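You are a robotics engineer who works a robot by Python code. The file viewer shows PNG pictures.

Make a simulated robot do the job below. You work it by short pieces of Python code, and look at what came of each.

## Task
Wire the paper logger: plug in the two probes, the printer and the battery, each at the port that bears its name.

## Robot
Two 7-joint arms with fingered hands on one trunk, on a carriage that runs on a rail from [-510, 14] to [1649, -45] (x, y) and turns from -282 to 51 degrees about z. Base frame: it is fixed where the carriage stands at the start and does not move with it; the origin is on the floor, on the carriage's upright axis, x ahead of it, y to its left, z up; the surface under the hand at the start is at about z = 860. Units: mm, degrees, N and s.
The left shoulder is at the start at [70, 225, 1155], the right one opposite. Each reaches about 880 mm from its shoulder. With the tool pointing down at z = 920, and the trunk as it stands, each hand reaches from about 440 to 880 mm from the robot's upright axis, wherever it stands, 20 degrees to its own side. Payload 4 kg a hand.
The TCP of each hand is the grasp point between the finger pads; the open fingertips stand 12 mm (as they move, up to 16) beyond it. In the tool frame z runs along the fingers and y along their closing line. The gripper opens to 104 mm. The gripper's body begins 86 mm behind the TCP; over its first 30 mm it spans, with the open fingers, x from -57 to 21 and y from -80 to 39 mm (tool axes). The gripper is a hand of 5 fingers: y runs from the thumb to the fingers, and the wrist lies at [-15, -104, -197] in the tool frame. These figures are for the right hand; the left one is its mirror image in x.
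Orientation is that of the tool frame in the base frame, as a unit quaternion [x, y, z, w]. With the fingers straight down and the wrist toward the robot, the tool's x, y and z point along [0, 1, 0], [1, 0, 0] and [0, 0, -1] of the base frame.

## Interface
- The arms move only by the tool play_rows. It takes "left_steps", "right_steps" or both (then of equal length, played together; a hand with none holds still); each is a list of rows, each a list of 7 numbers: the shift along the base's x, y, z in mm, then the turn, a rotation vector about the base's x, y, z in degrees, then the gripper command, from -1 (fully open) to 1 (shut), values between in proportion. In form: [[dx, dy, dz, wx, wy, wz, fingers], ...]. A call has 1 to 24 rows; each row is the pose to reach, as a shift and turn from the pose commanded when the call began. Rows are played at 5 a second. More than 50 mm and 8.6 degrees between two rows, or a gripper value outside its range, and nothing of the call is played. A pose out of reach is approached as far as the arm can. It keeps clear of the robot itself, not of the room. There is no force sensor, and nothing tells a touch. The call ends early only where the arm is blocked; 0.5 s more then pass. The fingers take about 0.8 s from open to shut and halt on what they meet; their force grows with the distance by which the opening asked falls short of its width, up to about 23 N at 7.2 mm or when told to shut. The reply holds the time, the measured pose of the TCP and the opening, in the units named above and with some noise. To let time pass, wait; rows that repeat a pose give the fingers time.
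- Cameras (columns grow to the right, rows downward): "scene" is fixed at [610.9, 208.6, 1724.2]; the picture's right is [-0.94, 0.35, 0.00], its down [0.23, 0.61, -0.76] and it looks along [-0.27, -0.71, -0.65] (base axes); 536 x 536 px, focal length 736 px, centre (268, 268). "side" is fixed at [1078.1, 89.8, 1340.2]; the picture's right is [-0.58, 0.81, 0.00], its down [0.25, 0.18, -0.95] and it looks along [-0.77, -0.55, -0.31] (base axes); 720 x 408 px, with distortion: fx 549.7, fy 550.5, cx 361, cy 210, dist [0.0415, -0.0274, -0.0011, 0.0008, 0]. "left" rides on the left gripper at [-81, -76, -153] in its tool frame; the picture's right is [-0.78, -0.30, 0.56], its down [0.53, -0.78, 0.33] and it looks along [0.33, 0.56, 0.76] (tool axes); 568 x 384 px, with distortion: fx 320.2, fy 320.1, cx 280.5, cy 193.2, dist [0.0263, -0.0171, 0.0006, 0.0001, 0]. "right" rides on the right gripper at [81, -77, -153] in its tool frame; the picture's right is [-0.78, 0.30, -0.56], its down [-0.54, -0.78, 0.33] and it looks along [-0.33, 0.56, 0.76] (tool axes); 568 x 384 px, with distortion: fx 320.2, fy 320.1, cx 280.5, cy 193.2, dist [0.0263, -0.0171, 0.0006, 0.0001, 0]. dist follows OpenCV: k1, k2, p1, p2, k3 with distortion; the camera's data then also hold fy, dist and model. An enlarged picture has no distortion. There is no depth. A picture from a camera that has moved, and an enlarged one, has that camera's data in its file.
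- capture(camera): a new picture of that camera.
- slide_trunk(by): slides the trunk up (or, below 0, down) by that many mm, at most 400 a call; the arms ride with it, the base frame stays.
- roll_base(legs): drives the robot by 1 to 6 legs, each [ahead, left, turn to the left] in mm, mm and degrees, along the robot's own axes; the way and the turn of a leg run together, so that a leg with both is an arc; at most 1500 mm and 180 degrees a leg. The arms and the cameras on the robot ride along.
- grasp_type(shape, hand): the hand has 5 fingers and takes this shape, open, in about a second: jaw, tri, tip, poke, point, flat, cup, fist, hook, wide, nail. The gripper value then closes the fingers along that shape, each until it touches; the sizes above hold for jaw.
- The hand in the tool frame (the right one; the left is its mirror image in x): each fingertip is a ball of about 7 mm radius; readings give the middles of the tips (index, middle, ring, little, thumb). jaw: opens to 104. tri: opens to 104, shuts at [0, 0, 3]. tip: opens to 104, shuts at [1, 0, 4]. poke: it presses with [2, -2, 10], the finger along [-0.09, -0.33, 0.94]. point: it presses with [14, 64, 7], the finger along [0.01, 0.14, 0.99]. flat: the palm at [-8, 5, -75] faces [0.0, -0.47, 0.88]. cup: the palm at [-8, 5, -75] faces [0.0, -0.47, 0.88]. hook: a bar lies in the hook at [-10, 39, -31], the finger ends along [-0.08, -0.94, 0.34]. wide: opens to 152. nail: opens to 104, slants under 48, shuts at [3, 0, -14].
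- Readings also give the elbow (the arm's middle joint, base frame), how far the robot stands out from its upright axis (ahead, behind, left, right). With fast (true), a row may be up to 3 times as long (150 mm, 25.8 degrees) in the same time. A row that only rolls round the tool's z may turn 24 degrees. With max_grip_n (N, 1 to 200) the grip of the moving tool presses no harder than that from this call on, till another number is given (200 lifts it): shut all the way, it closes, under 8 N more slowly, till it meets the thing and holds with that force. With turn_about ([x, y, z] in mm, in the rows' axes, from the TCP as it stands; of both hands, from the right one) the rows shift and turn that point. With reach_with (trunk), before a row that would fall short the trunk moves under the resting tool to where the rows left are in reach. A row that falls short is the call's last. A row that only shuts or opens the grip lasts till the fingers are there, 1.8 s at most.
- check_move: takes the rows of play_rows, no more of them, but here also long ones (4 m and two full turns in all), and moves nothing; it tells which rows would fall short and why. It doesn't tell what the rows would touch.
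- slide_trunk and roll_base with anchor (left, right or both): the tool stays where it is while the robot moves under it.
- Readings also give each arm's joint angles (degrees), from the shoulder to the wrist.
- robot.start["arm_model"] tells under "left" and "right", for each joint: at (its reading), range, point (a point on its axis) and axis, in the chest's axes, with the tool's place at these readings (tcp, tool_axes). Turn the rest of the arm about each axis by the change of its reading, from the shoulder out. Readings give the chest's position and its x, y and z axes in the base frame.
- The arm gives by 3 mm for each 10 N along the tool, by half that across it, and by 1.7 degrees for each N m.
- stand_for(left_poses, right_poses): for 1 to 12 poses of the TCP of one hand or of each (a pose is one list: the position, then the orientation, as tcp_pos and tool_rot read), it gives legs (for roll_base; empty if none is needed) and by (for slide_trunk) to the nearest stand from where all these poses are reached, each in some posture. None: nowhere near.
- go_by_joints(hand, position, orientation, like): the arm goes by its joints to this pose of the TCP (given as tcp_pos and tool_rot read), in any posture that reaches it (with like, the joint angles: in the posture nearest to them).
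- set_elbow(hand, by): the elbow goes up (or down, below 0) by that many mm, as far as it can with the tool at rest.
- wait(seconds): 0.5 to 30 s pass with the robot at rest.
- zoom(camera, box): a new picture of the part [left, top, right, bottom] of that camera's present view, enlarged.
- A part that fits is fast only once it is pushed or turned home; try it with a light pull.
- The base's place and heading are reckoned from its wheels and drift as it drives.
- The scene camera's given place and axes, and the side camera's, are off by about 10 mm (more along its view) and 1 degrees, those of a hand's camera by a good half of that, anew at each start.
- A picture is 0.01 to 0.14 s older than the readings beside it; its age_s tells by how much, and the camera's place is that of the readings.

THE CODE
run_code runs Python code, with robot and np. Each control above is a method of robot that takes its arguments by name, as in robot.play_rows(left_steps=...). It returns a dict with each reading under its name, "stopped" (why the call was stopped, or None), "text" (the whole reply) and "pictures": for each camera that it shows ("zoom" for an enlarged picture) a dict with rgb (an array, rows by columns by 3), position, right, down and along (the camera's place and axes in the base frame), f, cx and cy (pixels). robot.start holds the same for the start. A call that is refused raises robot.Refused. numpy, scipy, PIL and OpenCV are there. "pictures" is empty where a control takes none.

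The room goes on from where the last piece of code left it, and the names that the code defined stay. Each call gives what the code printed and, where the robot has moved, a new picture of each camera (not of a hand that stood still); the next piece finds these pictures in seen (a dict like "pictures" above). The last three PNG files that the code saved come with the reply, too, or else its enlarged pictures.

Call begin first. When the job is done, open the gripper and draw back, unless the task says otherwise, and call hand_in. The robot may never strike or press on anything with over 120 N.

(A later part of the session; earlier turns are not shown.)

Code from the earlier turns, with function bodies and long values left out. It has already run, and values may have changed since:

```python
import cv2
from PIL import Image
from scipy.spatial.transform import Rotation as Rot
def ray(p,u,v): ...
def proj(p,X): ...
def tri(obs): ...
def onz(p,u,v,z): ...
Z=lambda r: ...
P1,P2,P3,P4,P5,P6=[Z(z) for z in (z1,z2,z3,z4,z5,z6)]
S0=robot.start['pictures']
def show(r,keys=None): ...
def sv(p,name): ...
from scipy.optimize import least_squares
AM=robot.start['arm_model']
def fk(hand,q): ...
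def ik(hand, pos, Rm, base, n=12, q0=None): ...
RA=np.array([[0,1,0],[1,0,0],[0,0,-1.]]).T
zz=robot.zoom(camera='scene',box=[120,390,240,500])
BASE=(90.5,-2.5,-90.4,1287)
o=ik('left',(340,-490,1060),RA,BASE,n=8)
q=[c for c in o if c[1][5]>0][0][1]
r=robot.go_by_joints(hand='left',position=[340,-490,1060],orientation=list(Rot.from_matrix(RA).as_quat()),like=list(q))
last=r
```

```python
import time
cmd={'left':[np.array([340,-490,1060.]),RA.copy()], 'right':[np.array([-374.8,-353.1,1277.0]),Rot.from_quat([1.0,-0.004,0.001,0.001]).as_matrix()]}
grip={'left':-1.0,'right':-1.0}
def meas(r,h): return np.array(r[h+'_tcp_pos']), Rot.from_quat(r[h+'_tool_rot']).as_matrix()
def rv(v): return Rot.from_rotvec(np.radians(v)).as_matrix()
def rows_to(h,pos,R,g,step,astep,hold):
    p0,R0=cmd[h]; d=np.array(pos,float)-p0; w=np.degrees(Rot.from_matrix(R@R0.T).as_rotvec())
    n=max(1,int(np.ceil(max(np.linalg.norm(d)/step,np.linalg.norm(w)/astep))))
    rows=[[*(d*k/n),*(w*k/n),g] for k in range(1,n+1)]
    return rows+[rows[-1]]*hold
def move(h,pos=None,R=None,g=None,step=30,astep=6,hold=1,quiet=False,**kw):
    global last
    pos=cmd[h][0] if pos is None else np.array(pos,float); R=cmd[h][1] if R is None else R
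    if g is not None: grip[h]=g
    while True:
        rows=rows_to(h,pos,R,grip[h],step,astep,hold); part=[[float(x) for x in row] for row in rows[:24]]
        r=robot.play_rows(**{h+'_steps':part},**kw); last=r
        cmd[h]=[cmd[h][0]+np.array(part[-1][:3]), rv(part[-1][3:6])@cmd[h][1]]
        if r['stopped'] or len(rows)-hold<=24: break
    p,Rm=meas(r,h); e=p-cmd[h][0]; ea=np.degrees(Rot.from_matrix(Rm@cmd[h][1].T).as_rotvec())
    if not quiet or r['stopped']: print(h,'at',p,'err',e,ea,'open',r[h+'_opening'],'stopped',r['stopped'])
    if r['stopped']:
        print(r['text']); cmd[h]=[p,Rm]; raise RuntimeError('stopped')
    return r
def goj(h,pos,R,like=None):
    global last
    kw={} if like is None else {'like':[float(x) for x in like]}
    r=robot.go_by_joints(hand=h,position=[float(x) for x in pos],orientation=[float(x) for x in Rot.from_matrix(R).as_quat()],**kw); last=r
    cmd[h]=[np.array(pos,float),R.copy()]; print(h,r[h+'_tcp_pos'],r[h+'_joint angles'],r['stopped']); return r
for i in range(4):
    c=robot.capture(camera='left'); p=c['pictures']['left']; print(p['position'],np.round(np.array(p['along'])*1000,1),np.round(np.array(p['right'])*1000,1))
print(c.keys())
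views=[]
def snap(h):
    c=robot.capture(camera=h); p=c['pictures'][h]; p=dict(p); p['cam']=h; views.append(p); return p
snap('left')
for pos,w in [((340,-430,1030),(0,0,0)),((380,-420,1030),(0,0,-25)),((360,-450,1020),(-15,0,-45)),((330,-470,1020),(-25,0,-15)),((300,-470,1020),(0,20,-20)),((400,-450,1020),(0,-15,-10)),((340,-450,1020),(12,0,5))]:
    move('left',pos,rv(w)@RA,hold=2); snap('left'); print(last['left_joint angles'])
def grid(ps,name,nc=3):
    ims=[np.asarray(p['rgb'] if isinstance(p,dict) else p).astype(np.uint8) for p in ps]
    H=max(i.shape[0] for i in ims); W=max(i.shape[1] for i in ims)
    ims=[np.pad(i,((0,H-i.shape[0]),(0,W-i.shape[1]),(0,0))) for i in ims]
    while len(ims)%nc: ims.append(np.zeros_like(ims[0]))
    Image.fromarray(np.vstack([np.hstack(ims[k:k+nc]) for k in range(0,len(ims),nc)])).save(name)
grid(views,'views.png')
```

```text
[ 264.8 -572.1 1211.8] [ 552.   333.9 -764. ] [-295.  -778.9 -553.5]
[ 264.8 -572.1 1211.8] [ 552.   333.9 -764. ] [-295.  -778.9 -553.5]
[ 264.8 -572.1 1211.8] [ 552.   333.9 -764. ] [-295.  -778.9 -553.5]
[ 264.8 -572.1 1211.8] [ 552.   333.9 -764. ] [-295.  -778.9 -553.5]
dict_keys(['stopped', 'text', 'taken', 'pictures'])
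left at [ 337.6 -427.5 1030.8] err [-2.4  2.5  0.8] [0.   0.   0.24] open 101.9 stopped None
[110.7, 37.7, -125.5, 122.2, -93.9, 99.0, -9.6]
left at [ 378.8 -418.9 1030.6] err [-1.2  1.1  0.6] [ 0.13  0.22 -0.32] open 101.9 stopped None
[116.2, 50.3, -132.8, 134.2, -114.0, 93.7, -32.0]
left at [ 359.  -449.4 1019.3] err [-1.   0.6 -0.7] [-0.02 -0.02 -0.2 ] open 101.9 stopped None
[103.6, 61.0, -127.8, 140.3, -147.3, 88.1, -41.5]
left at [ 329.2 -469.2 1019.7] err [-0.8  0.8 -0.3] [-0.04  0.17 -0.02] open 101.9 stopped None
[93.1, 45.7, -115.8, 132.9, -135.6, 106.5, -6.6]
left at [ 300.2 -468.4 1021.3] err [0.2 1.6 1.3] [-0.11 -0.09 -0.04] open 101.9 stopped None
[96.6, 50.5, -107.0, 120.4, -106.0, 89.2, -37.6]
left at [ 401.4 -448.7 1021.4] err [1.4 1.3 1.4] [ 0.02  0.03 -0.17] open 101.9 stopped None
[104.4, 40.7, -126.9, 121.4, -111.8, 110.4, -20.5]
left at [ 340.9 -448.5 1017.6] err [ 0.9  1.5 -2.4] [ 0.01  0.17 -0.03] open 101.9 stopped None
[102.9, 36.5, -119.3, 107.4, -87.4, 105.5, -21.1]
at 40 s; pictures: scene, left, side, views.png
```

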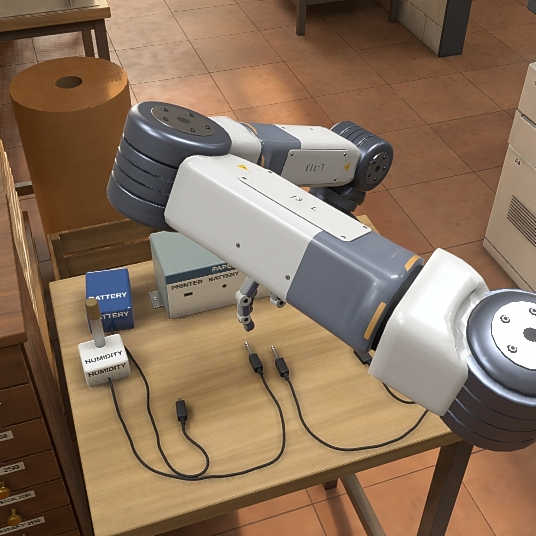

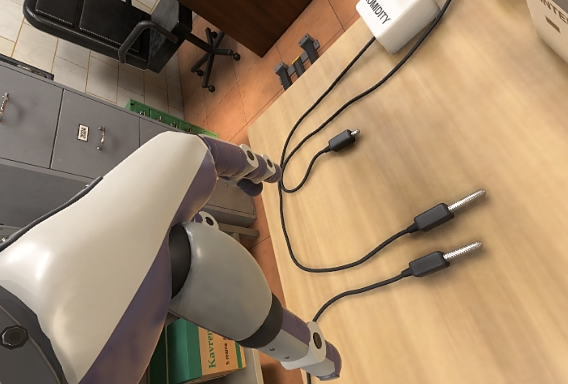

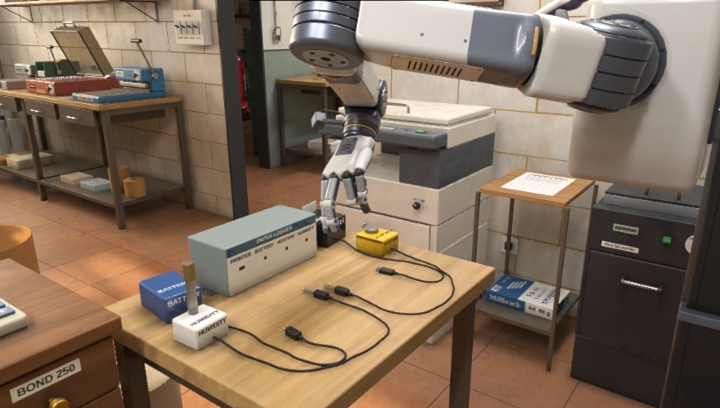

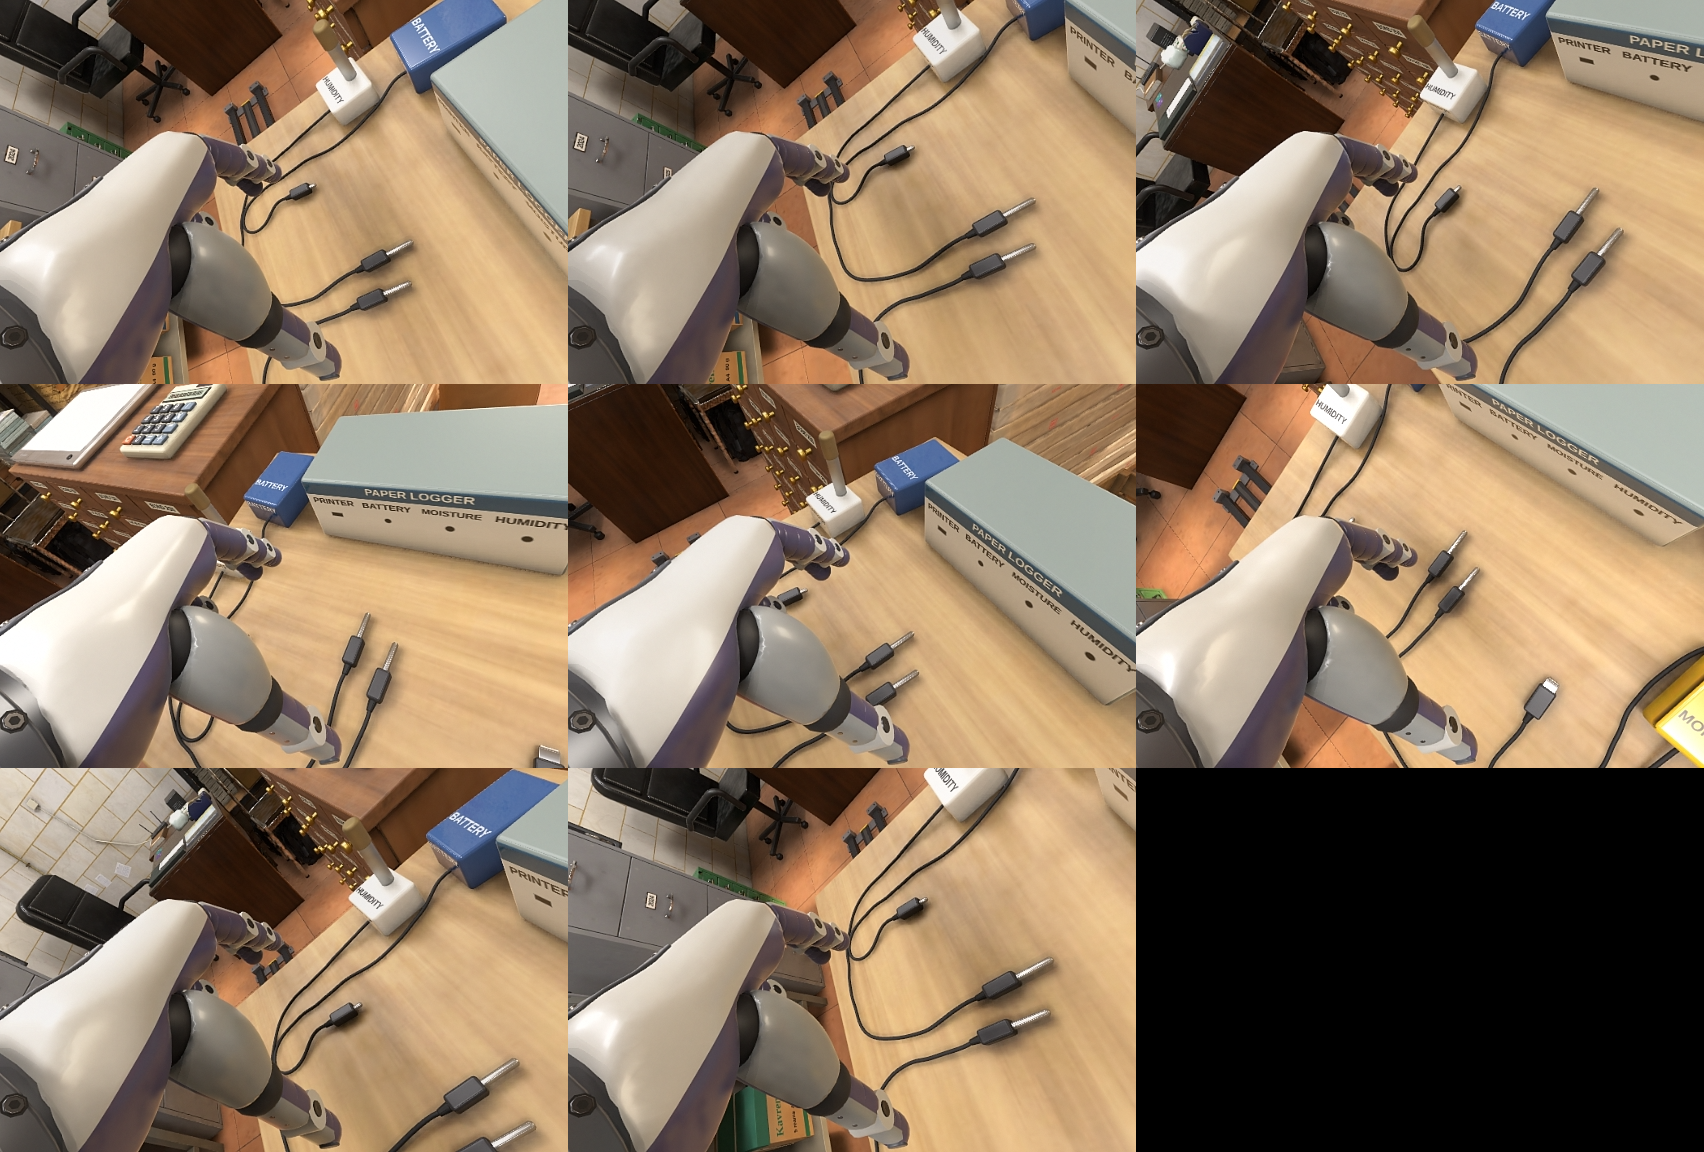

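```python
for i in range(3):
    r=robot.wait(seconds=0.5); print(r['left_tcp_pos'],r['left_tool_rot'],r['chest position'])
move('left',(470,-470,1060),RA,hold=3)
for i in range(3):
    r=robot.wait(seconds=0.5); print(r['left_tcp_pos'],r['left_tool_rot'],r['chest position'])
CT={'right':(np.array([81,-77,-153.]),np.array([[-0.78,0.30,-0.56],[-0.54,-0.78,0.33],[-0.33,0.56,0.76]]).T)}
def lookpose(C,T,roll,uv=(130,180)):
    ct,Rc=CT['right']; u,_,vt=np.linalg.svd(Rc); Rc=u@vt
    dt=Rc@np.array([(uv[0]-280.5)/320,(uv[1]-193)/320,1]); dt/=np.linalg.norm(dt)
    d=np.array(T,float)-C; d/=np.linalg.norm(d)
    a=Rc[:,0]-dt*(dt@Rc[:,0]); a/=np.linalg.norm(a); At=np.c_[a,np.cross(dt,a),dt]
    b=np.cross(d,[0,0,1.]); b/=np.linalg.norm(b); B=np.c_[b,np.cross(d,b),d]
    R=B@rv([0,0,roll])@At.T
    return np.array(C,float)-R@ct,R
HP=np.array([[x,y,z] for x in(-58,24) for y in(-68,65) for z in(-129,10)]+[[-15,-104,-197],[81,-77,-153]])
for C in [(40,-430,1040),(130,-350,1060)]:
  for roll in [-120,-90,-60,-30,0,30,60]:
    p,R=lookpose(np.array(C,float),(300,-650,906),roll)
    o=ik('right',p,R,BASE,n=4)
    print(C,roll,p.round(0),'minz',(HP@R.T+p)[:,2].min().round(0),'wrist',(R@HP[-2]+p).round(0),(o[0][0].round(2),o[0][1].round(0),o[0][2].round(0)) if o else None)
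```

```text
[341.0, -448.6, 1017.5] [0.672, 0.733, 0.072, -0.075] [90.7, -2.1, 1287.3]
[341.1, -448.6, 1017.5] [0.672, 0.733, 0.072, -0.075] [90.7, -2.1, 1287.3]
[341.1, -448.6, 1017.5] [0.672, 0.733, 0.072, -0.075] [90.7, -2.1, 1287.3]
left at [ 471.6 -472.5 1060.7] err [ 1.6 -2.5  0.7] [-0.08 -0.08 -0.  ] open 101.9 stopped None
[471.8, -472.2, 1060.6] [0.707, 0.707, 0.0, 0.001] [90.5, -2.8, 1287.3]
[472.0, -472.1, 1060.5] [0.707, 0.707, 0.0, 0.001] [91.6, -3.2, 1286.9]
[472.0, -472.1, 1060.6] [0.707, 0.707, 0.0, 0.001] [91.7, -3.1, 1286.9]
(40, -430, 1040) -120 [ 186. -549. 1062.] minz 1031.0 wrist [  18. -428. 1147.] (np.float64(0.17), array([  33.,   17.,  -47.,  110., -133.,   44.,   90.]), array([-223., -260., 1018.]))
(40, -430, 1040) -90 [ 153. -581. 1052.] minz 1005.0 wrist [ -16. -458. 1129.] (np.float64(0.15), array([  29.,   16.,  -38.,  105., -126.,   40.,  106.]), array([-218., -242., 1005.]))
(40, -430, 1040) -60 [ 123. -600. 1023.] minz 964.0 wrist [ -46. -471. 1094.] (np.float64(0.01), array([ 51.,  35., -73., 100.,  15., -10.,  18.]), array([-316., -298., 1109.]))
(40, -430, 1040) -30 [ 102. -599.  982.] minz 925.0 wrist [ -63. -464. 1049.] (np.float64(0.0), array([ 35.,  32., -57.,  98.,  25., -12.,  23.]), array([-301., -249., 1048.]))
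(40, -430, 1040) 0 [  96. -581.  940.] minz 867.0 wrist [ -64. -439. 1007.] (np.float64(0.0), array([ 24.,  28., -49.,  97.,  16., -15.,  50.]), array([-283., -205., 1011.]))
(40, -430, 1040) 30 [ 107. -548.  908.] minz 841.0 wrist [ -47. -403.  980.] (np.float64(0.01), array([ 13.,  22., -41.,  99.,  12., -22.,  72.]), array([-251., -156.,  978.]))
(40, -430, 1040) 60 [ 132. -511.  895.] minz 825.0 wrist [ -17. -365.  974.] (np.float64(0.03), array([  4.,  15., -37., 102.,  10., -31.,  93.]), array([-212., -110.,  957.]))
(130, -350, 1060) -120 [ 226. -513. 1074.] minz 1042.0 wrist [ 113. -345. 1167.] None
(130, -350, 1060) -90 [ 184. -531. 1064.] minz 1019.0 wrist [  70. -360. 1150.] (np.float64(0.05), array([ 44.,  19., -69., 117.,  -4., -54.,  -1.]), array([-231., -302., 1056.]))
(130, -350, 1060) -60 [ 148. -537. 1035.] minz 978.0 wrist [  37. -361. 1115.] (np.float64(0.04), array([ 27.,  19., -55., 117., -10., -48.,  17.]), array([-233., -228., 1001.]))
(130, -350, 1060) -30 [ 128. -528.  995.] minz 940.0 wrist [  22. -347. 1071.] (np.float64(0.03), array([ 20.,  21., -54., 116., -23., -46.,  52.]), array([-245., -189.,  987.]))
(130, -350, 1060) 0 [ 128. -507.  953.] minz 883.0 wrist [  29. -322. 1031.] (np.float64(0.04), array([ 11.,  19., -52., 114., -33., -47.,  83.]), array([-230., -143.,  968.]))
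(130, -350, 1060) 30 [ 149. -479.  922.] minz 857.0 wrist [  57. -292. 1004.] (np.float64(0.12), array([ 20.,  22., -70., 111., -37., -62., 129.]), array([-246., -187.,  986.]))
(130, -350, 1060) 60 [ 185. -452.  910.] minz 839.0 wrist [  97. -267.  998.] (np.float64(0.25), array([ 10.,  13., -65., 108., -37., -63., 148.]), array([-195., -139.,  959.]))
at 44 s; pictures: scene, left, side
```

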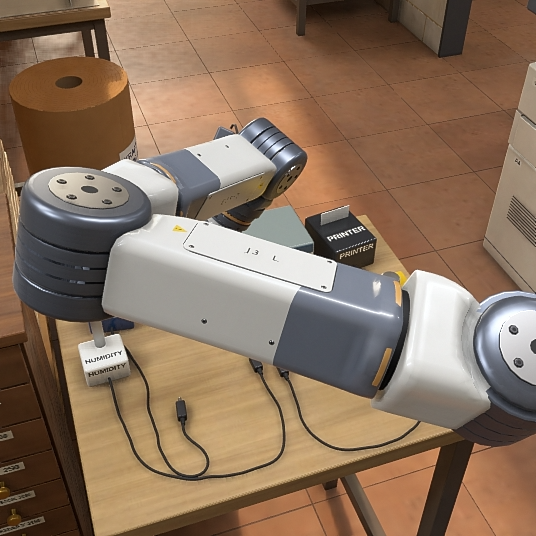

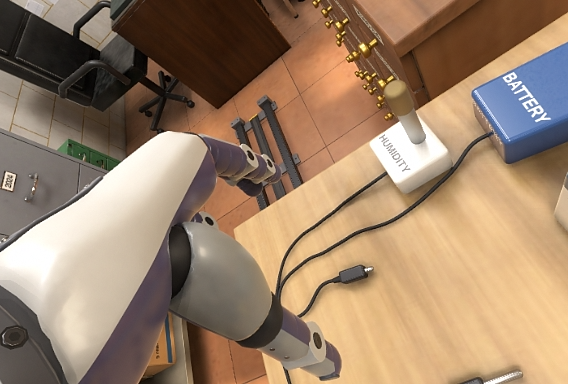

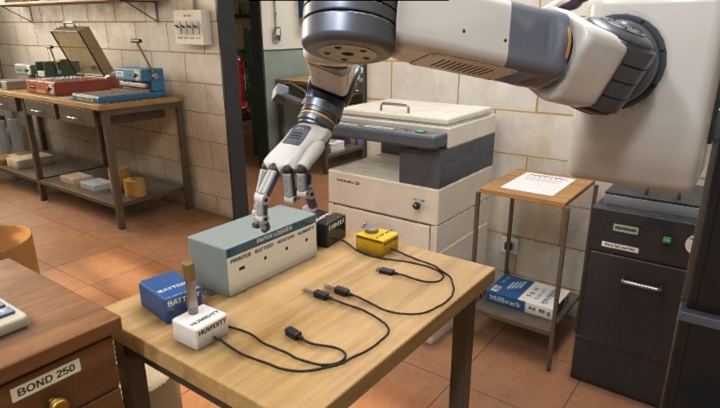

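```python
print('copier floor corner',onz(S0['side'],432,345,0), onz(S0['scene'],484,262,0))
p,R=lookpose(np.array([100,-380,1100.]),(300,-650,906),-60)
o=ik('right',p,R,BASE,n=8)
for c in o: print(c[0].round(2),c[1].round(0),c[2].round(0))
q=[c for c in o if c[1][5]<0][0][1]
goj('right',p,R,q); print(last['right_elbow'])
rviews=[snap('right')]
grid(rviews,'rv.png',1)
```

```text
copier floor corner [-860.16 -903.02    0.  ] [ -842.01 -1424.46     0.  ]
0.03 [ 47.  28. -65. 115.  10. -46.  22.] [-282. -302. 1084.]
0.03 [ 38.  24. -55. 115.  13. -48.   9.] [-258. -277. 1045.]
0.03 [ 37.  22. -53. 115.  13. -49.   6.] [-251. -270. 1037.]
0.04 [ 59.  32. -78. 115.   5. -45.  37.] [-298. -328. 1135.]
0.04 [ 28.  15. -43. 115.  16. -51.  -8.] [-214. -241. 1003.]
right [138.8, -560.9, 1057.2] [47.6, 28.5, -65.6, 115.2, 9.5, -46.3, 22.4] None
[-282.5, -304.8, 1087.2]
at 49 s; pictures: scene, right, side, rv.png
```

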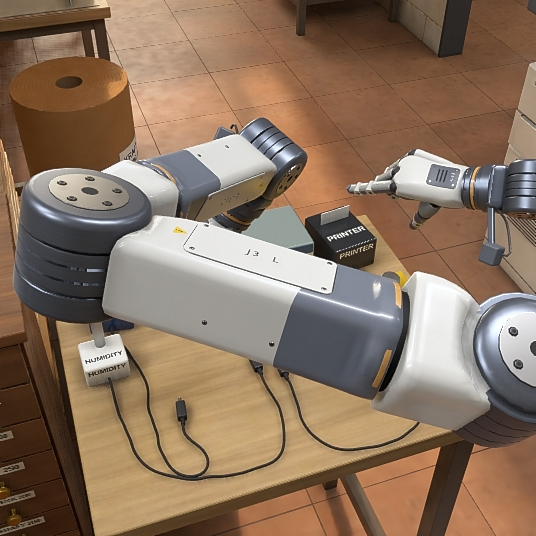

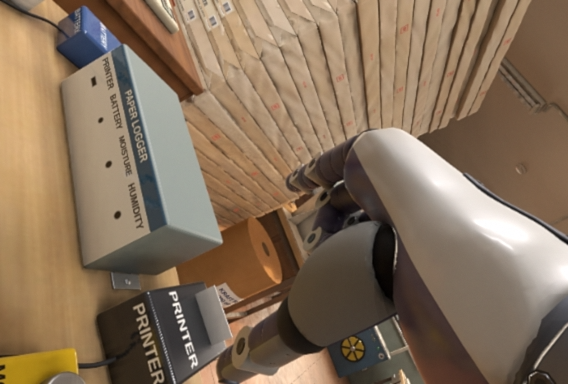

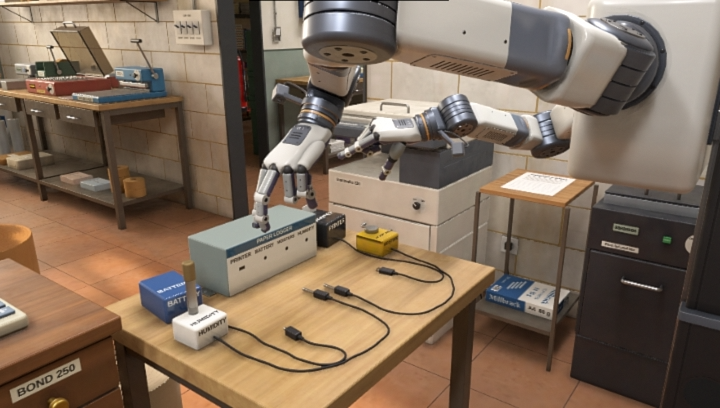

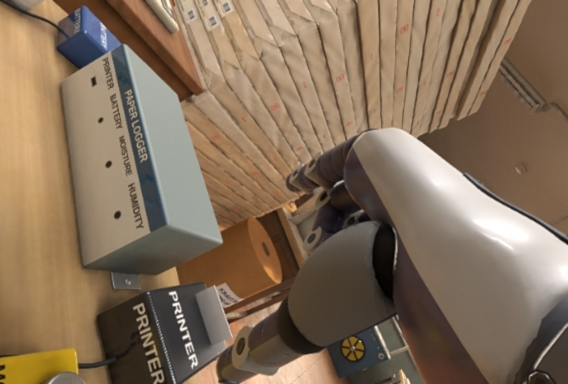

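```python
cand=[((100,-380,1100),(300,-600,880),-35,(170,120)),((150,-370,1130),(300,-560,870),-20,(140,170)),((60,-430,1100),(330,-560,870),-60,(130,170)),((60,-450,1070),(330,-600,890),-85,(130,170)),((190,-400,1100),(300,-620,890),-60,(170,130)),((110,-420,1150),(290,-560,870),-45,(150,200))]
for C,T,roll,uv in cand:
    p,R=lookpose(np.array(C,float),T,roll,uv)
    mz=(HP@R.T+p)[:,2].min(); o=ik('right',p,R,BASE,n=2,q0=np.clip(last['right_joint angles'],np.array(AM['right']['range'])[:,0]+1,np.array(AM['right']['range'])[:,1]-1))
    print(p.round(0),mz.round(0),o[0][1].round(0) if o else None)
    if mz>965 and o:
        move('right',p,R,g=0.8,hold=2); rviews.append(snap('right'))
grid(rviews,'rv.png',3)
```

```text
[ 111. -525.  978.] 948.0 [ 44.  30. -65. 114.  22. -57.  37.]
[ 144. -502.  994.] 958.0 [ 47.  24. -70. 117.  15. -69.  59.]
[ 167. -571. 1034.] 989.0 [ 54.  25. -63.  98.  66. -38. -34.]
right at [ 167.9 -572.7 1032.6] err [ 0.44 -1.34 -1.31] [-0.02  0.08  0.11] open 9.4 stopped None
[ 191. -585. 1050.] 1007.0 [ 66.  27. -81.  96.  71. -20. -50.]
right at [ 190.8 -585.7 1050.5] err [-0.32 -0.34  0.1 ] [ 0.16 -0.05 -0.09] open 8.4 stopped None
[ 171. -562. 1003.] 971.0 [ 61.  15. -79. 103.  18. -70.  38.]
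right at [ 169.9 -561.1 1002.8] err [-1.14  0.42  0.02] [ 0.13 -0.25 -0.1 ] open 8.4 stopped None
[ 170. -557. 1034.] 1003.0 [ 54.  20. -60. 100.  51. -57.  -1.]
right at [ 169.4 -558.  1034.6] err [-0.12 -0.53  0.61] [-0.19  0.2  -0.02] open 8.4 stopped None
at 56 s; pictures: scene, right, side, rv.png
```

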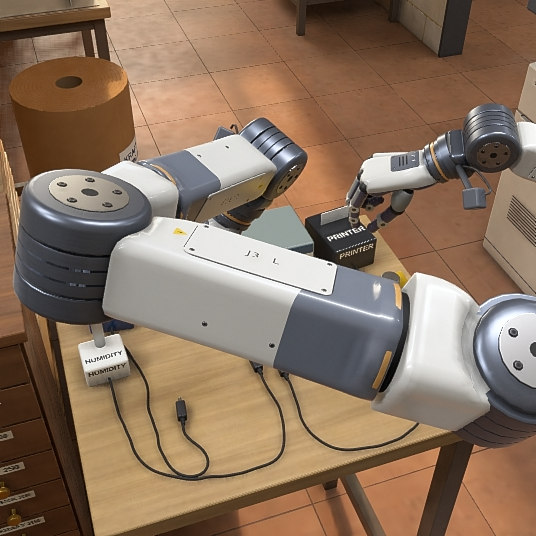

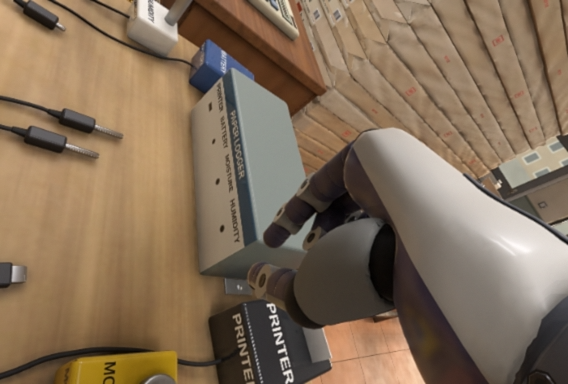

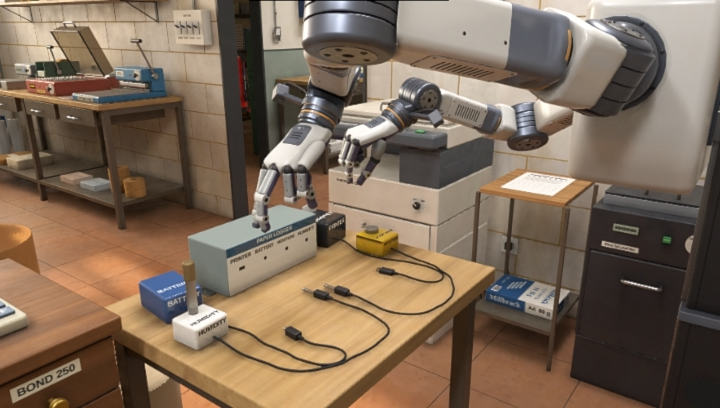

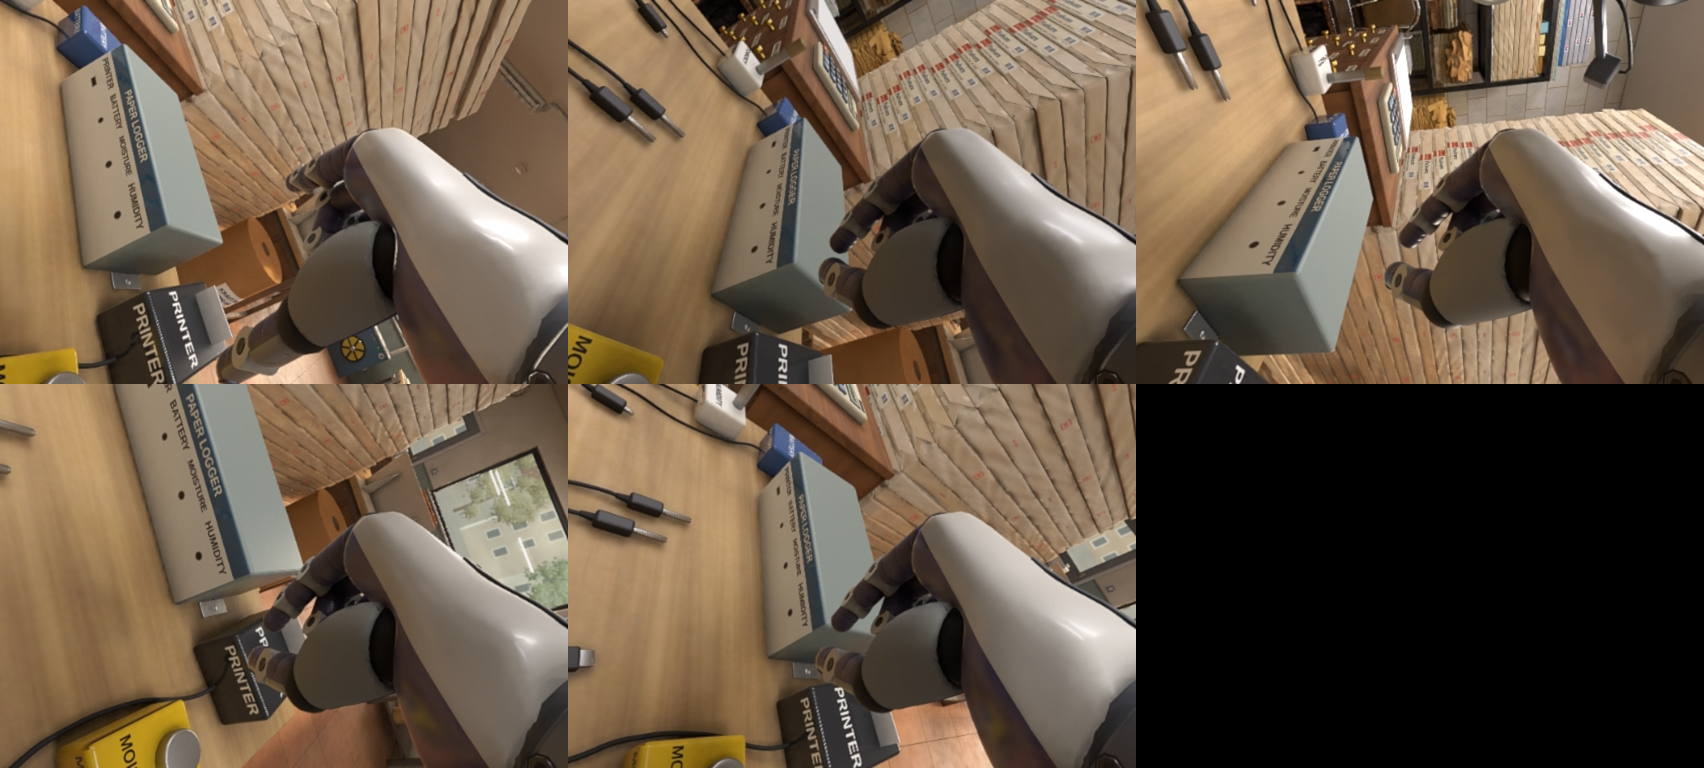

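```python
from scipy.sparse import lil_matrix
def gray(p): return cv2.cvtColor(np.asarray(p['rgb']).astype(np.uint8),cv2.COLOR_RGB2GRAY)
def blob(p,uv,rad=7):
    g=gray(p).astype(float); u,v=uv
    for it in range(3):
        x0,y0=int(round(u)),int(round(v)); 
        if x0-rad<0 or y0-rad<0 or x0+rad>=g.shape[1] or y0+rad>=g.shape[0]: return None
        w=g[y0-rad:y0+rad+1,x0-rad:x0+rad+1]; bg=np.percentile(w,70); lo=w.min()
        m=np.clip((bg-w)/(bg-lo),0,1); 
        n,lab=cv2.connectedComponents((m>0.3).astype(np.uint8))
        yy,xx=np.mgrid[-rad:rad+1,-rad:rad+1]
        k=lab.flat[np.argmax(m*np.exp(-(xx**2+yy**2)/(2*(rad/1.5)**2)))]
        mk=cv2.dilate((lab==k).astype(np.uint8),np.ones((3,3),np.uint8))*np.clip(m-0.15,0,0.7)
        u=x0+(mk*xx).sum()/mk.sum(); v=y0+(mk*yy).sum()/mk.sum()
    return np.array([u,v])
print(len(views))
for P,c in ((P1,'scene'),(P6,'side')):
    P=dict(P); P['cam']=c; views.append(P)
man={1:{'P':(1090-568,62)},2:{'P':(1590-1136,66),'B':(1654-1136,78)},3:{'P':(337,514-384),'B':(388,521-384),'M':(450,529-384),'H':(527,539-384)},
4:{'P':(942-568,530-384),'B':(980-568,563-384),'M':(1029-568,604-384),'H':(1090-568,657-384)},5:{'P':(1465-1136,407-384),'B':(1515-1136,437-384),'M':(1572-1136,471-384),'H':(1638-1136,512-384)},6:{'P':(543,899-768)},
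8:{'P':(94,81),'B':(101,120),'M':(108,164),'H':(117,215)},9:{'P':(774-568,144),'B':(769-568,172),'M':(762-568,205),'H':(754-568,248)},10:{'P':(1317-1136,149),'B':(1301-1136,173),'M':(1281-1136,203),'H':(1254-1136,244)},
11:{'B':(164,437-384),'M':(181,495-384),'H':(198,556-384)},12:{'P':(778-568,491-384),'B':(781-568,525-384),'M':(785-568,565-384),'H':(790-568,612-384)},
13:{'P':(136,336),'B':(238,313),'M':(338,290),'H':(434,268)},14:{'P':(291,272),'B':(379,234),'M':(459,199),'H':(533,166)}}
tracks={}
for i,d in man.items():
    for k,uv in d.items():
        b=blob(views[i],uv,(16 if k=='P' else 11) if i>=13 else (9 if k=='P' else 7))
        if b is not None: tracks.setdefault(k,[]).append((i,b)); 
        if b is None or np.linalg.norm(b-uv)>2: print(i,k,uv,b)
for k,t in tracks.items(): print(k,tri([(views[i],*b) for i,b in t]))
# SIFT
mask=np.full((384,568),255,np.uint8); cv2.fillPoly(mask,[np.array([(0,230),(160,120),(220,125),(295,165),(285,260),(350,350),(350,384),(0,384)])],0)
sift=cv2.SIFT_create(contrastThreshold=0.02); F=[]
for p in views[:13]:
    m=mask if p['cam']=='left' else mask[:,::-1].copy()
    if p['cam']=='right': cv2.circle(m,(275,250),60,0,-1)
    kp,de=sift.detectAndCompute(gray(p),m); F.append((np.array([k.pt for k in kp])-0.25,de))
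par={}
def fnd(a):
    while par.setdefault(a,a)!=a: a=par[a]
    return a
bf=cv2.BFMatcher()
for i in range(13):
    for j in range(i+1,13):
        for m,n in bf.knnMatch(F[i][1],F[j][1],k=2):
            if m.distance<0.7*n.distance:
                a,b=F[i][0][m.queryIdx],F[j][0][m.trainIdx]
                X,_=tri([(views[i],*a),(views[j],*b)])
                if (X-views[i]['position'])@views[i]['along']>100 and (X-views[j]['position'])@views[j]['along']>100 and np.linalg.norm(proj(views[i],X)-a)<3 and np.linalg.norm(proj(views[j],X)-b)<3:
                    par[fnd((i,*a.round(2)))]=fnd((j,*b.round(2)))
G={}
for a in list(par): G.setdefault(fnd(a),[]).append(a)
n=0
for g in G.values():
    if len(set(a[0] for a in g))==len(g) and len(g)>=3:
        tracks[n]=[(a[0],np.array(a[1:])) for a in g]; n+=1
print(n,'tracks')
```

```text
13
2 P (454, 66) [450.17  60.23]
P (array([ 431.18, -631.68,  910.03]), [1.1, 1.5, 1.4, 0.4, 1.8, 1.6, 7.4, 6.8, 7.2, 7.1, 22.3, 13.2])
B (array([ 371.94, -630.08,  909.76]), [1.5, 1.1, 0.8, 1.6, 6.9, 6.6, 6.8, 5.8, 6.6, 22.8, 13.5])
M (array([ 312.23, -628.79,  910.1 ]), [1.0, 0.9, 1.7, 7.0, 6.5, 6.7, 5.9, 6.6, 22.5, 13.6])
H (array([ 252.71, -627.26,  910.22]), [1.3, 1.3, 2.0, 6.9, 6.5, 6.5, 5.7, 6.5, 22.6, 13.7])
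203 tracks
at 56 s; pictures: none, as the robot has not moved
```

```python
tracks['P']=[t for t in tracks['P'] if t[0]!=2]
CAMS=['left','right','scene','side']
def corr(p,x,y=None):
    q=dict(p); Rc=np.c_[p['right'],p['down'],p['along']]; u,_,vt=np.linalg.svd(Rc); Rc=u@vt
    pos=np.array(p['position'])+Rc@x[:3]; Rc=Rc@rv(x[3:])
    if y is not None: pos=pos+y[:3]; Rc=rv(y[3:])@Rc
    q['position']=pos; q['right'],q['down'],q['along']=Rc.T; return q
def ba(tracks,views,sp=0.5,sa=0.08,x0=None):
    keys=list(tracks); nv=len(views)
    X0=np.array([tri([(views[i],*b) for i,b in tracks[k]])[0] for k in keys])
    obs=[[] for _ in views]
    for j,k in enumerate(keys):
        for i,b in tracks[k]: obs[i].append((j,b,(1/0.25 if isinstance(k,str) else 1/0.6)))
    oj=[np.array([o[0] for o in ob],int) for ob in obs]; ob_=[np.array([o[1] for o in ob]) for ob in obs]; ow=[np.array([o[2] for o in ob]) for ob in obs]
    pri=np.array([[4,4,4,.6,.6,.6]]*2+[[25,25,25,1,1,1]]*2).ravel()
    def res(x):
        c=x[:24].reshape(4,6); y=x[24:24+6*nv].reshape(nv,6); X=x[24+6*nv:].reshape(-1,3); out=[]
        for i,p in enumerate(views):
            if len(oj[i]):
                e=((proj2(corr(p,c[CAMS.index(p['cam'])],y[i]),X[oj[i]])-ob_[i])*ow[i][:,None]).ravel()
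                out.append(np.sign(e)*np.sqrt(2*2*(np.sqrt(1+e*e/2)-1)))
        return np.concatenate(out+[x[:24]/pri,(y/np.array([sp]*3+[sa]*3)).ravel()])
    x=np.r_[np.zeros(24+6*nv),X0.ravel()]
    Sp=lil_matrix((len(res(x)),len(x))); r0=0
    for i,p in enumerate(views):
        ci=CAMS.index(p['cam'])
        for j in oj[i]:
            Sp[r0:r0+2,6*ci:6*ci+6]=1; Sp[r0:r0+2,24+6*i:30+6*i]=1; Sp[r0:r0+2,24+6*nv+3*j:27+6*nv+3*j]=1; r0+=2
    for k in range(24+6*nv): Sp[r0+k,k]=1
    from scipy.optimize._numdiff import approx_derivative, group_columns
    grp=group_columns(Sp); lam=1e-3; f=res(x)
    for it in range(30):
        J=approx_derivative(res,x,method='2-point',abs_step=1e-4,sparsity=(Sp,grp)).toarray(); A=J.T@J; g=J.T@f
        while True:
            dx=-np.linalg.solve(A+lam*np.diag(np.diag(A))+1e-9*np.eye(len(x)),g); f2=res(x+dx)
            if f2@f2<f@f or lam>1e4: break
            lam*=5
        dc=f@f-f2@f2; x=x+dx; f=f2; lam=max(lam/10,1e-10)
        if dc<0.01: break
    cov=np.linalg.inv(A+1e-9*np.eye(len(x))); sd=np.sqrt(np.diag(cov))
    return x[:24].reshape(4,6), x[24:24+6*nv].reshape(nv,6), dict(zip(keys,x[24+6*nv:].reshape(-1,3))), sd, f
def proj2(p,X):
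    X=np.atleast_2d(X)-p['position']; z=X@p['along']; x=X@p['right']/z; y=X@p['down']/z
    if p.get('dist') is not None:
        k1,k2,p1,p2,k3=p['dist']; r2=x*x+y*y; s=1+k1*r2+k2*r2*r2
        x,y=x*s+2*p1*x*y+p2*(r2+2*x*x), y*s+p1*(r2+2*y*y)+2*p2*x*y
    return np.c_[p['f']*x+p['cx'], p.get('fy',p['f'])*y+p['cy']]
t=time.time()
for rep in range(2):
    Cc,Y,XX,sd,f=ba(tracks,views)
    cv=[corr(p,Cc[CAMS.index(p['cam'])],Y[i]) for i,p in enumerate(views)]
    er={k:max(np.linalg.norm(proj2(cv[i],XX[k])[0]-b) for i,b in tr) for k,tr in tracks.items()}
    print(f@f,len(f),np.median(list(er.values())),time.time()-t)
    tracks={k:v for k,v in tracks.items() if isinstance(k,str) or er[k]<1.2}
print(Cc); print(sd[:24].reshape(4,6)); print(Y)
for k in 'PBMH': print(k,XX[k],round(er[k],2))
```

```text
2118.5877657908472 1682 0.5038960549932268 7.051697254180908
1042.3830110810209 1274 0.3758830104636257 12.978101968765259
[[-4.72 -0.34 -3.03 -0.22  0.3   0.12]
 [ 2.8  -0.03  2.04  0.04  0.28  0.17]
 [-3.68  9.06  7.25 -0.24  0.07 -0.08]
 [ 4.99  2.92  0.44 -0.3   0.34  0.21]]
[[ 0.79  0.69  0.87  0.11  0.12  0.1 ]
 [ 1.02  0.88  1.09  0.13  0.14  0.12]
 [14.6  15.83  6.27  0.76  0.69  0.55]
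 [14.78 13.39 10.73  0.59  0.68  0.67]]
[[ 0.29  0.66  0.38  0.01  0.02 -0.06]
 [-0.03 -0.01 -0.18  0.02 -0.02  0.08]
 [-0.23 -0.09 -0.02  0.02  0.04 -0.02]
 [ 0.2   0.06  0.2  -0.01  0.01 -0.  ]
 [ 0.28 -0.01 -0.85  0.   -0.04 -0.03]
 [-0.4  -0.38  0.44 -0.02  0.01  0.  ]
 [ 0.07 -0.41  0.03 -0.03  0.05  0.06]
 [-0.21 -0.13  0.09  0.03 -0.06 -0.04]
 [-0.89 -0.23 -0.35  0.01  0.03 -0.02]
 [ 0.04  0.13  0.26 -0.01 -0.03  0.05]
 [ 0.05  0.21  0.4  -0.03 -0.05 -0.02]
 [ 0.13  0.31 -0.45  0.02 -0.01  0.05]
 [ 0.7  -0.13  0.04  0.03  0.02 -0.05]
 [ 0.   -0.   -0.    0.    0.    0.  ]
 [-0.    0.   -0.    0.   -0.   -0.  ]]
P [ 432.14 -630.45  909.3 ] 17.49
B [ 372.53 -628.81  909.35] 17.36
M [ 312.83 -627.32  909.39] 17.17
H [ 253.13 -625.62  909.42] 17.0
at 56 s; pictures: none, as the robot has not moved
```

```python
CAL={c:Cc[i].copy() for i,c in enumerate(CAMS)}
PORT={k:XX[k].copy() for k in 'PBMH'}
def cp(p,cam):
    q=corr(p,CAL[cam]); q['cam']=cam; return q
SZ={'left':(568,384),'right':(568,384),'scene':(536,536),'side':(720,408)}
def cap(cam): return cp(robot.capture(camera=cam)['pictures'][cam],cam)
def zat(cam,X,k=6,p=None):
    p=p or cap(cam); u,v=proj2(p,np.array(X,float))[0]; W,H=SZ[cam]; w,h=W/k,H/k
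    x0=float(np.clip(u-w/2,0,W-w)); y0=float(np.clip(v-h/2,0,H-h))
    return cp(robot.zoom(camera=cam,box=[int(round(x0)),int(round(y0)),int(round(x0+w)),int(round(y0+h))])['pictures']['zoom'],cam)
for n,o in [('humtip',[(1,1035-568,200),(3,368,613-384),(7,1052-568,961-768),(12,691-568,520-384)]),('moitip',[(1,1034-568,246),(3,394,643-384),(7,1050-568,1014-768),(12,666-568,539-384)]),('moibody',[(1,987-568,266),(3,379,686-384),(7,996-568,1032-768),(12,614-568,524-384)]),('batbody',[(1,898-568,156),(6,344,1016-768),(7,910-568,909-768),(12,609-568,399-384)])]:
    print(n,tri([(cv[i],u,v) for i,u,v in o]))
p,R=lookpose(np.array([110,-440,1060.]),(335,-470,866),-70,(140,170)); print(p,(HP@R.T+p)[:,2].min())
move('left',(440,-440,1000),RA,g=0.2,hold=2)
a=zat('right',(360,-470,866),5); b=zat('left',(495,-420,866),5)
sv(a,'a.png'); sv(b,'b.png')
```

```text
humtip (array([ 366.96, -537.52,  869.13]), [0.6, 1.1, 0.8, 0.3])
moitip (array([ 332.11, -514.92,  868.48]), [0.3, 1.7, 1.7, 0.4])
moibody (array([ 334.39, -471.57,  866.23]), [0.3, 0.7, 0.7, 0.9])
batbody (array([ 496.02, -447.16,  867.57]), [0.8, 0.8, 0.7, 0.4])
[ 261.27 -531.23  991.49] 953.0196225064559
left at [ 438.9 -440.8 1002.3] err [-1.1 -0.8  2.3] [-0.16 -0.16  0.  ] open 40.9 stopped None
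at 58 s; pictures: scene, left, side, a.png, b.png
```

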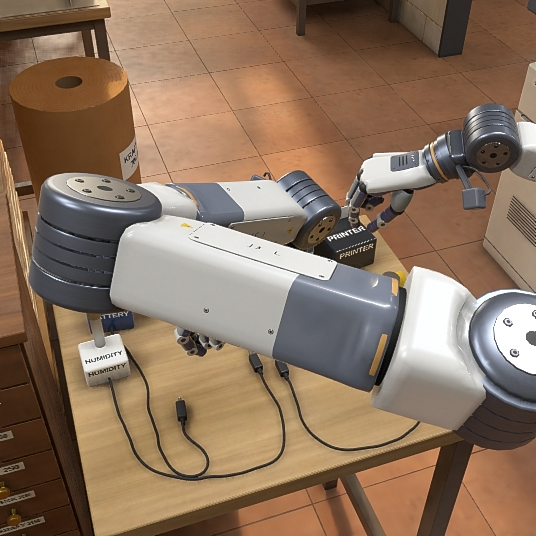

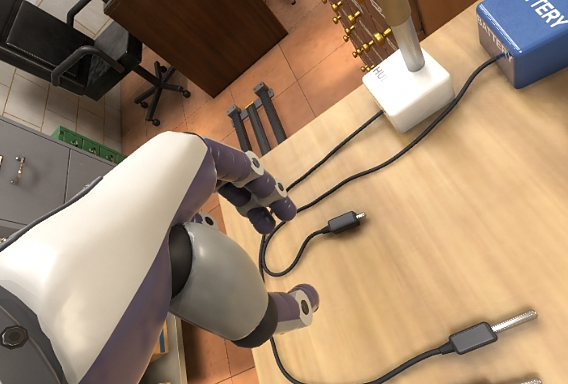

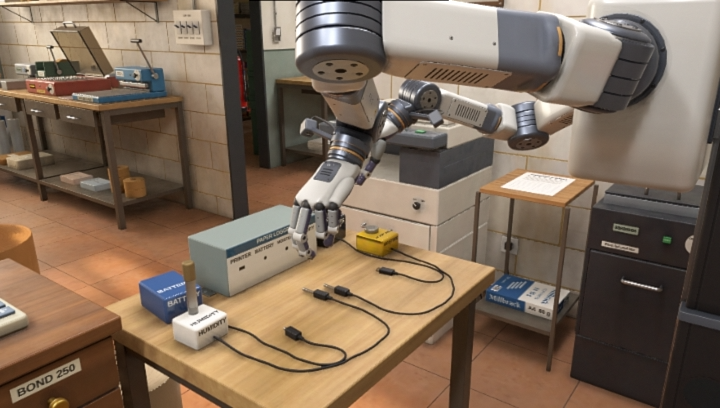

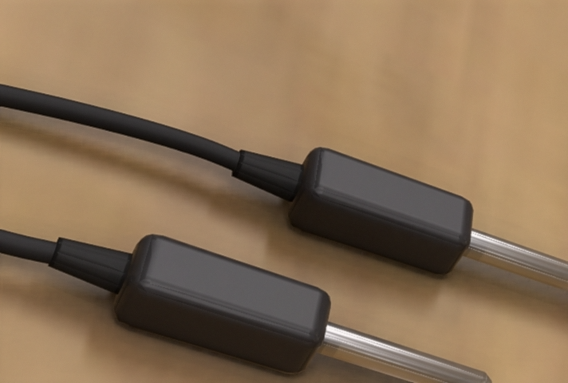

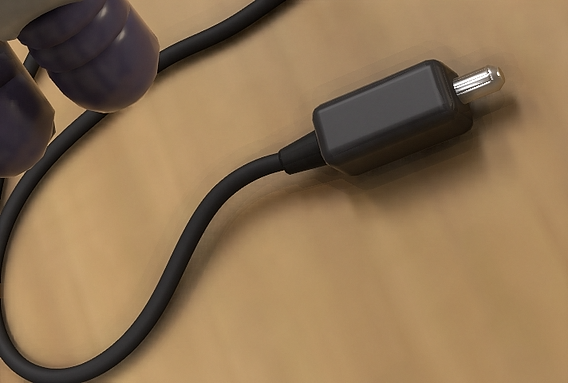

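```python
def look(C,T,roll,uv=(130,175),minz=940,go=True):
    p,R=lookpose(np.array(C,float),T,roll,uv); mz=(HP@R.T+p)[:,2].min()
    rg=np.array(AM['right']['range'])
    o=ik('right',p,R,BASE,n=1,q0=np.clip(last['right_joint angles'],rg[:,0]+1,rg[:,1]-1))
    print('tcp',p.round(0),'minz',mz.round(0),'wrist',(R@HP[-2]+p).round(0),o[0][1].round(0) if o else None)
    if go and mz>minz and o: move('right',p,R,hold=2)
look((-20,-440,1040),(334,-490,866),-75)
yaw=np.degrees(np.arctan2(332.1-334.4,514.9-471.6)); print(yaw)
move('left',(334.4,-470,960),rv([0,0,yaw])@RA,g=0.35,hold=2)
a=zat('right',(334,-482,866),6); b=zat('left',(334,-482,866),3.2)
sv(a,'a.png'); sv(b,'b.png')
```

```text
tcp [ 147. -528. 1025.] minz 973.0 wrist [ -56. -510. 1116.] [  46.   30.  -58.   94.  113.  -43. -101.]
right at [ 148.4 -529.7 1026.7] err [ 1.38 -1.49  1.61] [ 0.01 -0.34  0.24] open 8.4 stopped None
-3.0405672738916096
left at [ 334.4 -471.2  958.2] err [ 0.  -1.2 -1.8] [ 0.16 -0.17  0.04] open 32.4 stopped None
at 62 s; pictures: scene, right, left, side, a.png, b.png
```

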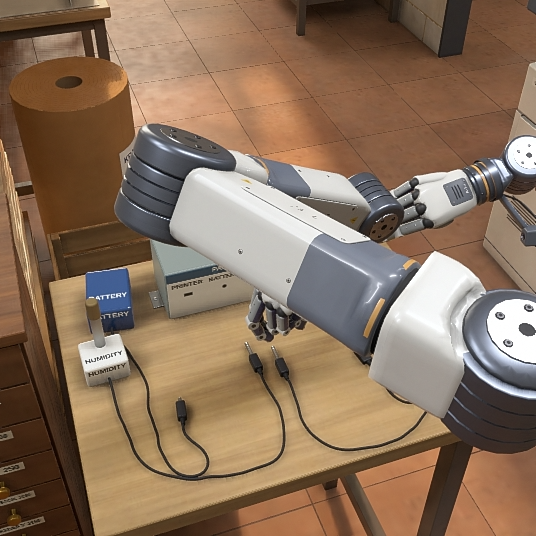

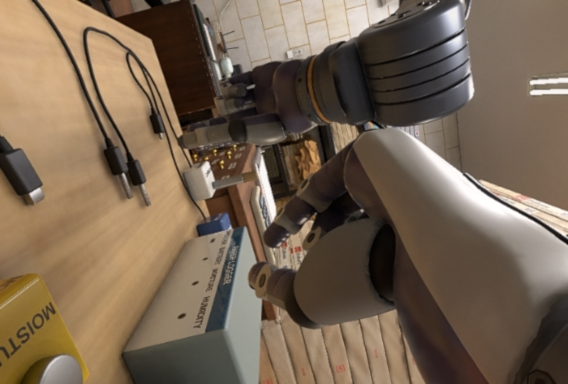

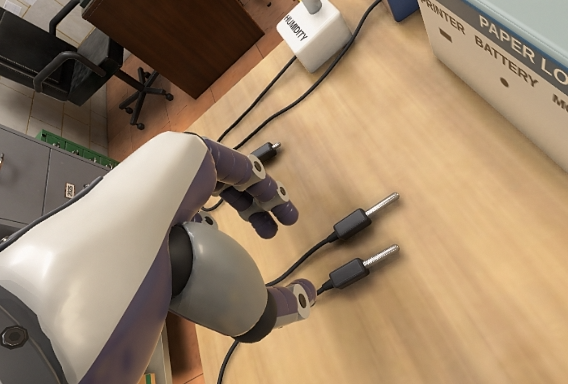

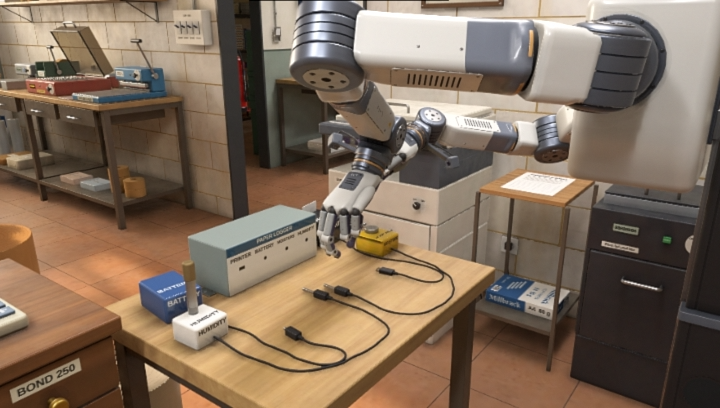

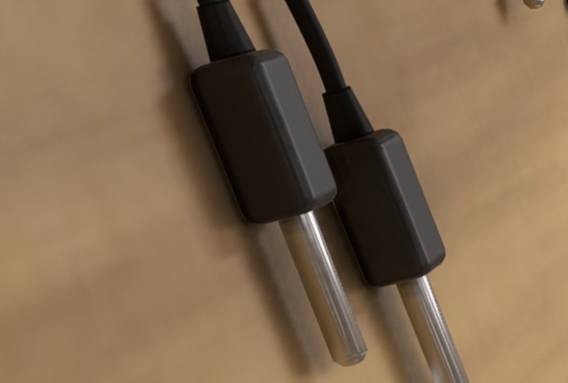

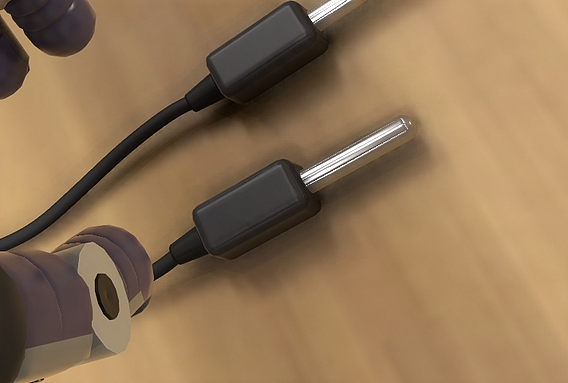

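```python
for n,o in [('tip',[(a,352,359),(b,412,124)]),('base',[(a,294,213),(b,305,183)]),('relief',[(a,213,2),(b,176,253)])]:
    print(n,tri(o))
JACK=dict(L=30,W=14,H=14,Lp=30,rp=3.15)
def frame(d,roll=0):
    d=np.array(d,float); d/=np.linalg.norm(d); s=np.cross(d,[0,0,1.]); s/=np.linalg.norm(s); u=np.cross(s,d)
    return np.c_[d,s,u]@rv([roll,0,0])   # cols: axis, side, up (used only as a local basis)
def plug_lines(o,Fm,m,p=None):
    L,W,H=m['L'],m['W'],m['H']; segs=[]
    for sy in(-1,1):
        for sz in(-1,1): segs.append([(0,sy*W/2,sz*H/2),(-L,sy*W/2,sz*H/2)])
    for x in(0,-L): segs.append([(x,-W/2,-H/2),(x,W/2,-H/2),(x,W/2,H/2),(x,-W/2,H/2),(x,-W/2,-H/2)])
    if 'rp' in m:
        t=np.linspace(0,2*np.pi,25)
        for x in(0,m['Lp']): segs.append(np.c_[np.full(25,x),m['rp']*np.cos(t),m['rp']*np.sin(t)])
        if p is not None:
            v=Fm.T@(p['position']-o); n=np.array([0,-v[2],v[1]]); n=n/np.linalg.norm(n)*m['rp']
            for s in(-1,1): segs.append([s*n,s*n+[m['Lp'],0,0]])
    else:
        w,h=m['pw']/2,m['ph']/2
        for x in(0,m['Lp']): segs.append([(x,-w,-h),(x,w,-h),(x,w,h),(x,-w,h),(x,-w,-h)])
        for sy in(-1,1):
            for sz in(-1,1): segs.append([(0,sy*w,sz*h),(m['Lp'],sy*w,sz*h)])
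    return [np.array(s,float)@Fm.T+o for s in segs]
def draw(p,lines=(),pts=(),k=1.5,col=(0,255,0)):
    im=cv2.resize(np.asarray(p['rgb']).astype(np.uint8),None,fx=k,fy=k,interpolation=cv2.INTER_CUBIC)
    for s in lines:
        uv=(proj2(p,s)+0.5)*k-0.5; cv2.polylines(im,[np.round(uv*16).astype(np.int32)],False,col,1,cv2.LINE_AA,4)
    for X in pts:
        u,v=(proj2(p,np.array(X,float))[0]+0.5)*k-0.5; cv2.drawMarker(im,(int(round(u)),int(round(v))),(255,0,0),cv2.MARKER_CROSS,11,1)
    return im
tip=tri([(a,352,359),(b,412,124)])[0]; base=tri([(a,294,213),(b,305,183)])[0]; rel=tri([(a,213,2),(b,176,253)])[0]
Fm=frame(tip-rel); print(Fm[:,0],np.linalg.norm(tip-base))
grid([draw(p,plug_lines(base,Fm,JACK,p)) for p in(a,b)],'ov.png',2)
```

```text
tip (array([ 332.16, -516.44,  866.32]), [0.9, 0.9])
base (array([ 333.22, -487.18,  866.2 ]), [0.5, 0.5])
relief (array([ 335.18, -447.91,  865.94]), [0.8, 0.8])
[-0.04 -1.    0.01] 29.275205589189888
at 62 s; pictures: ov.png
```

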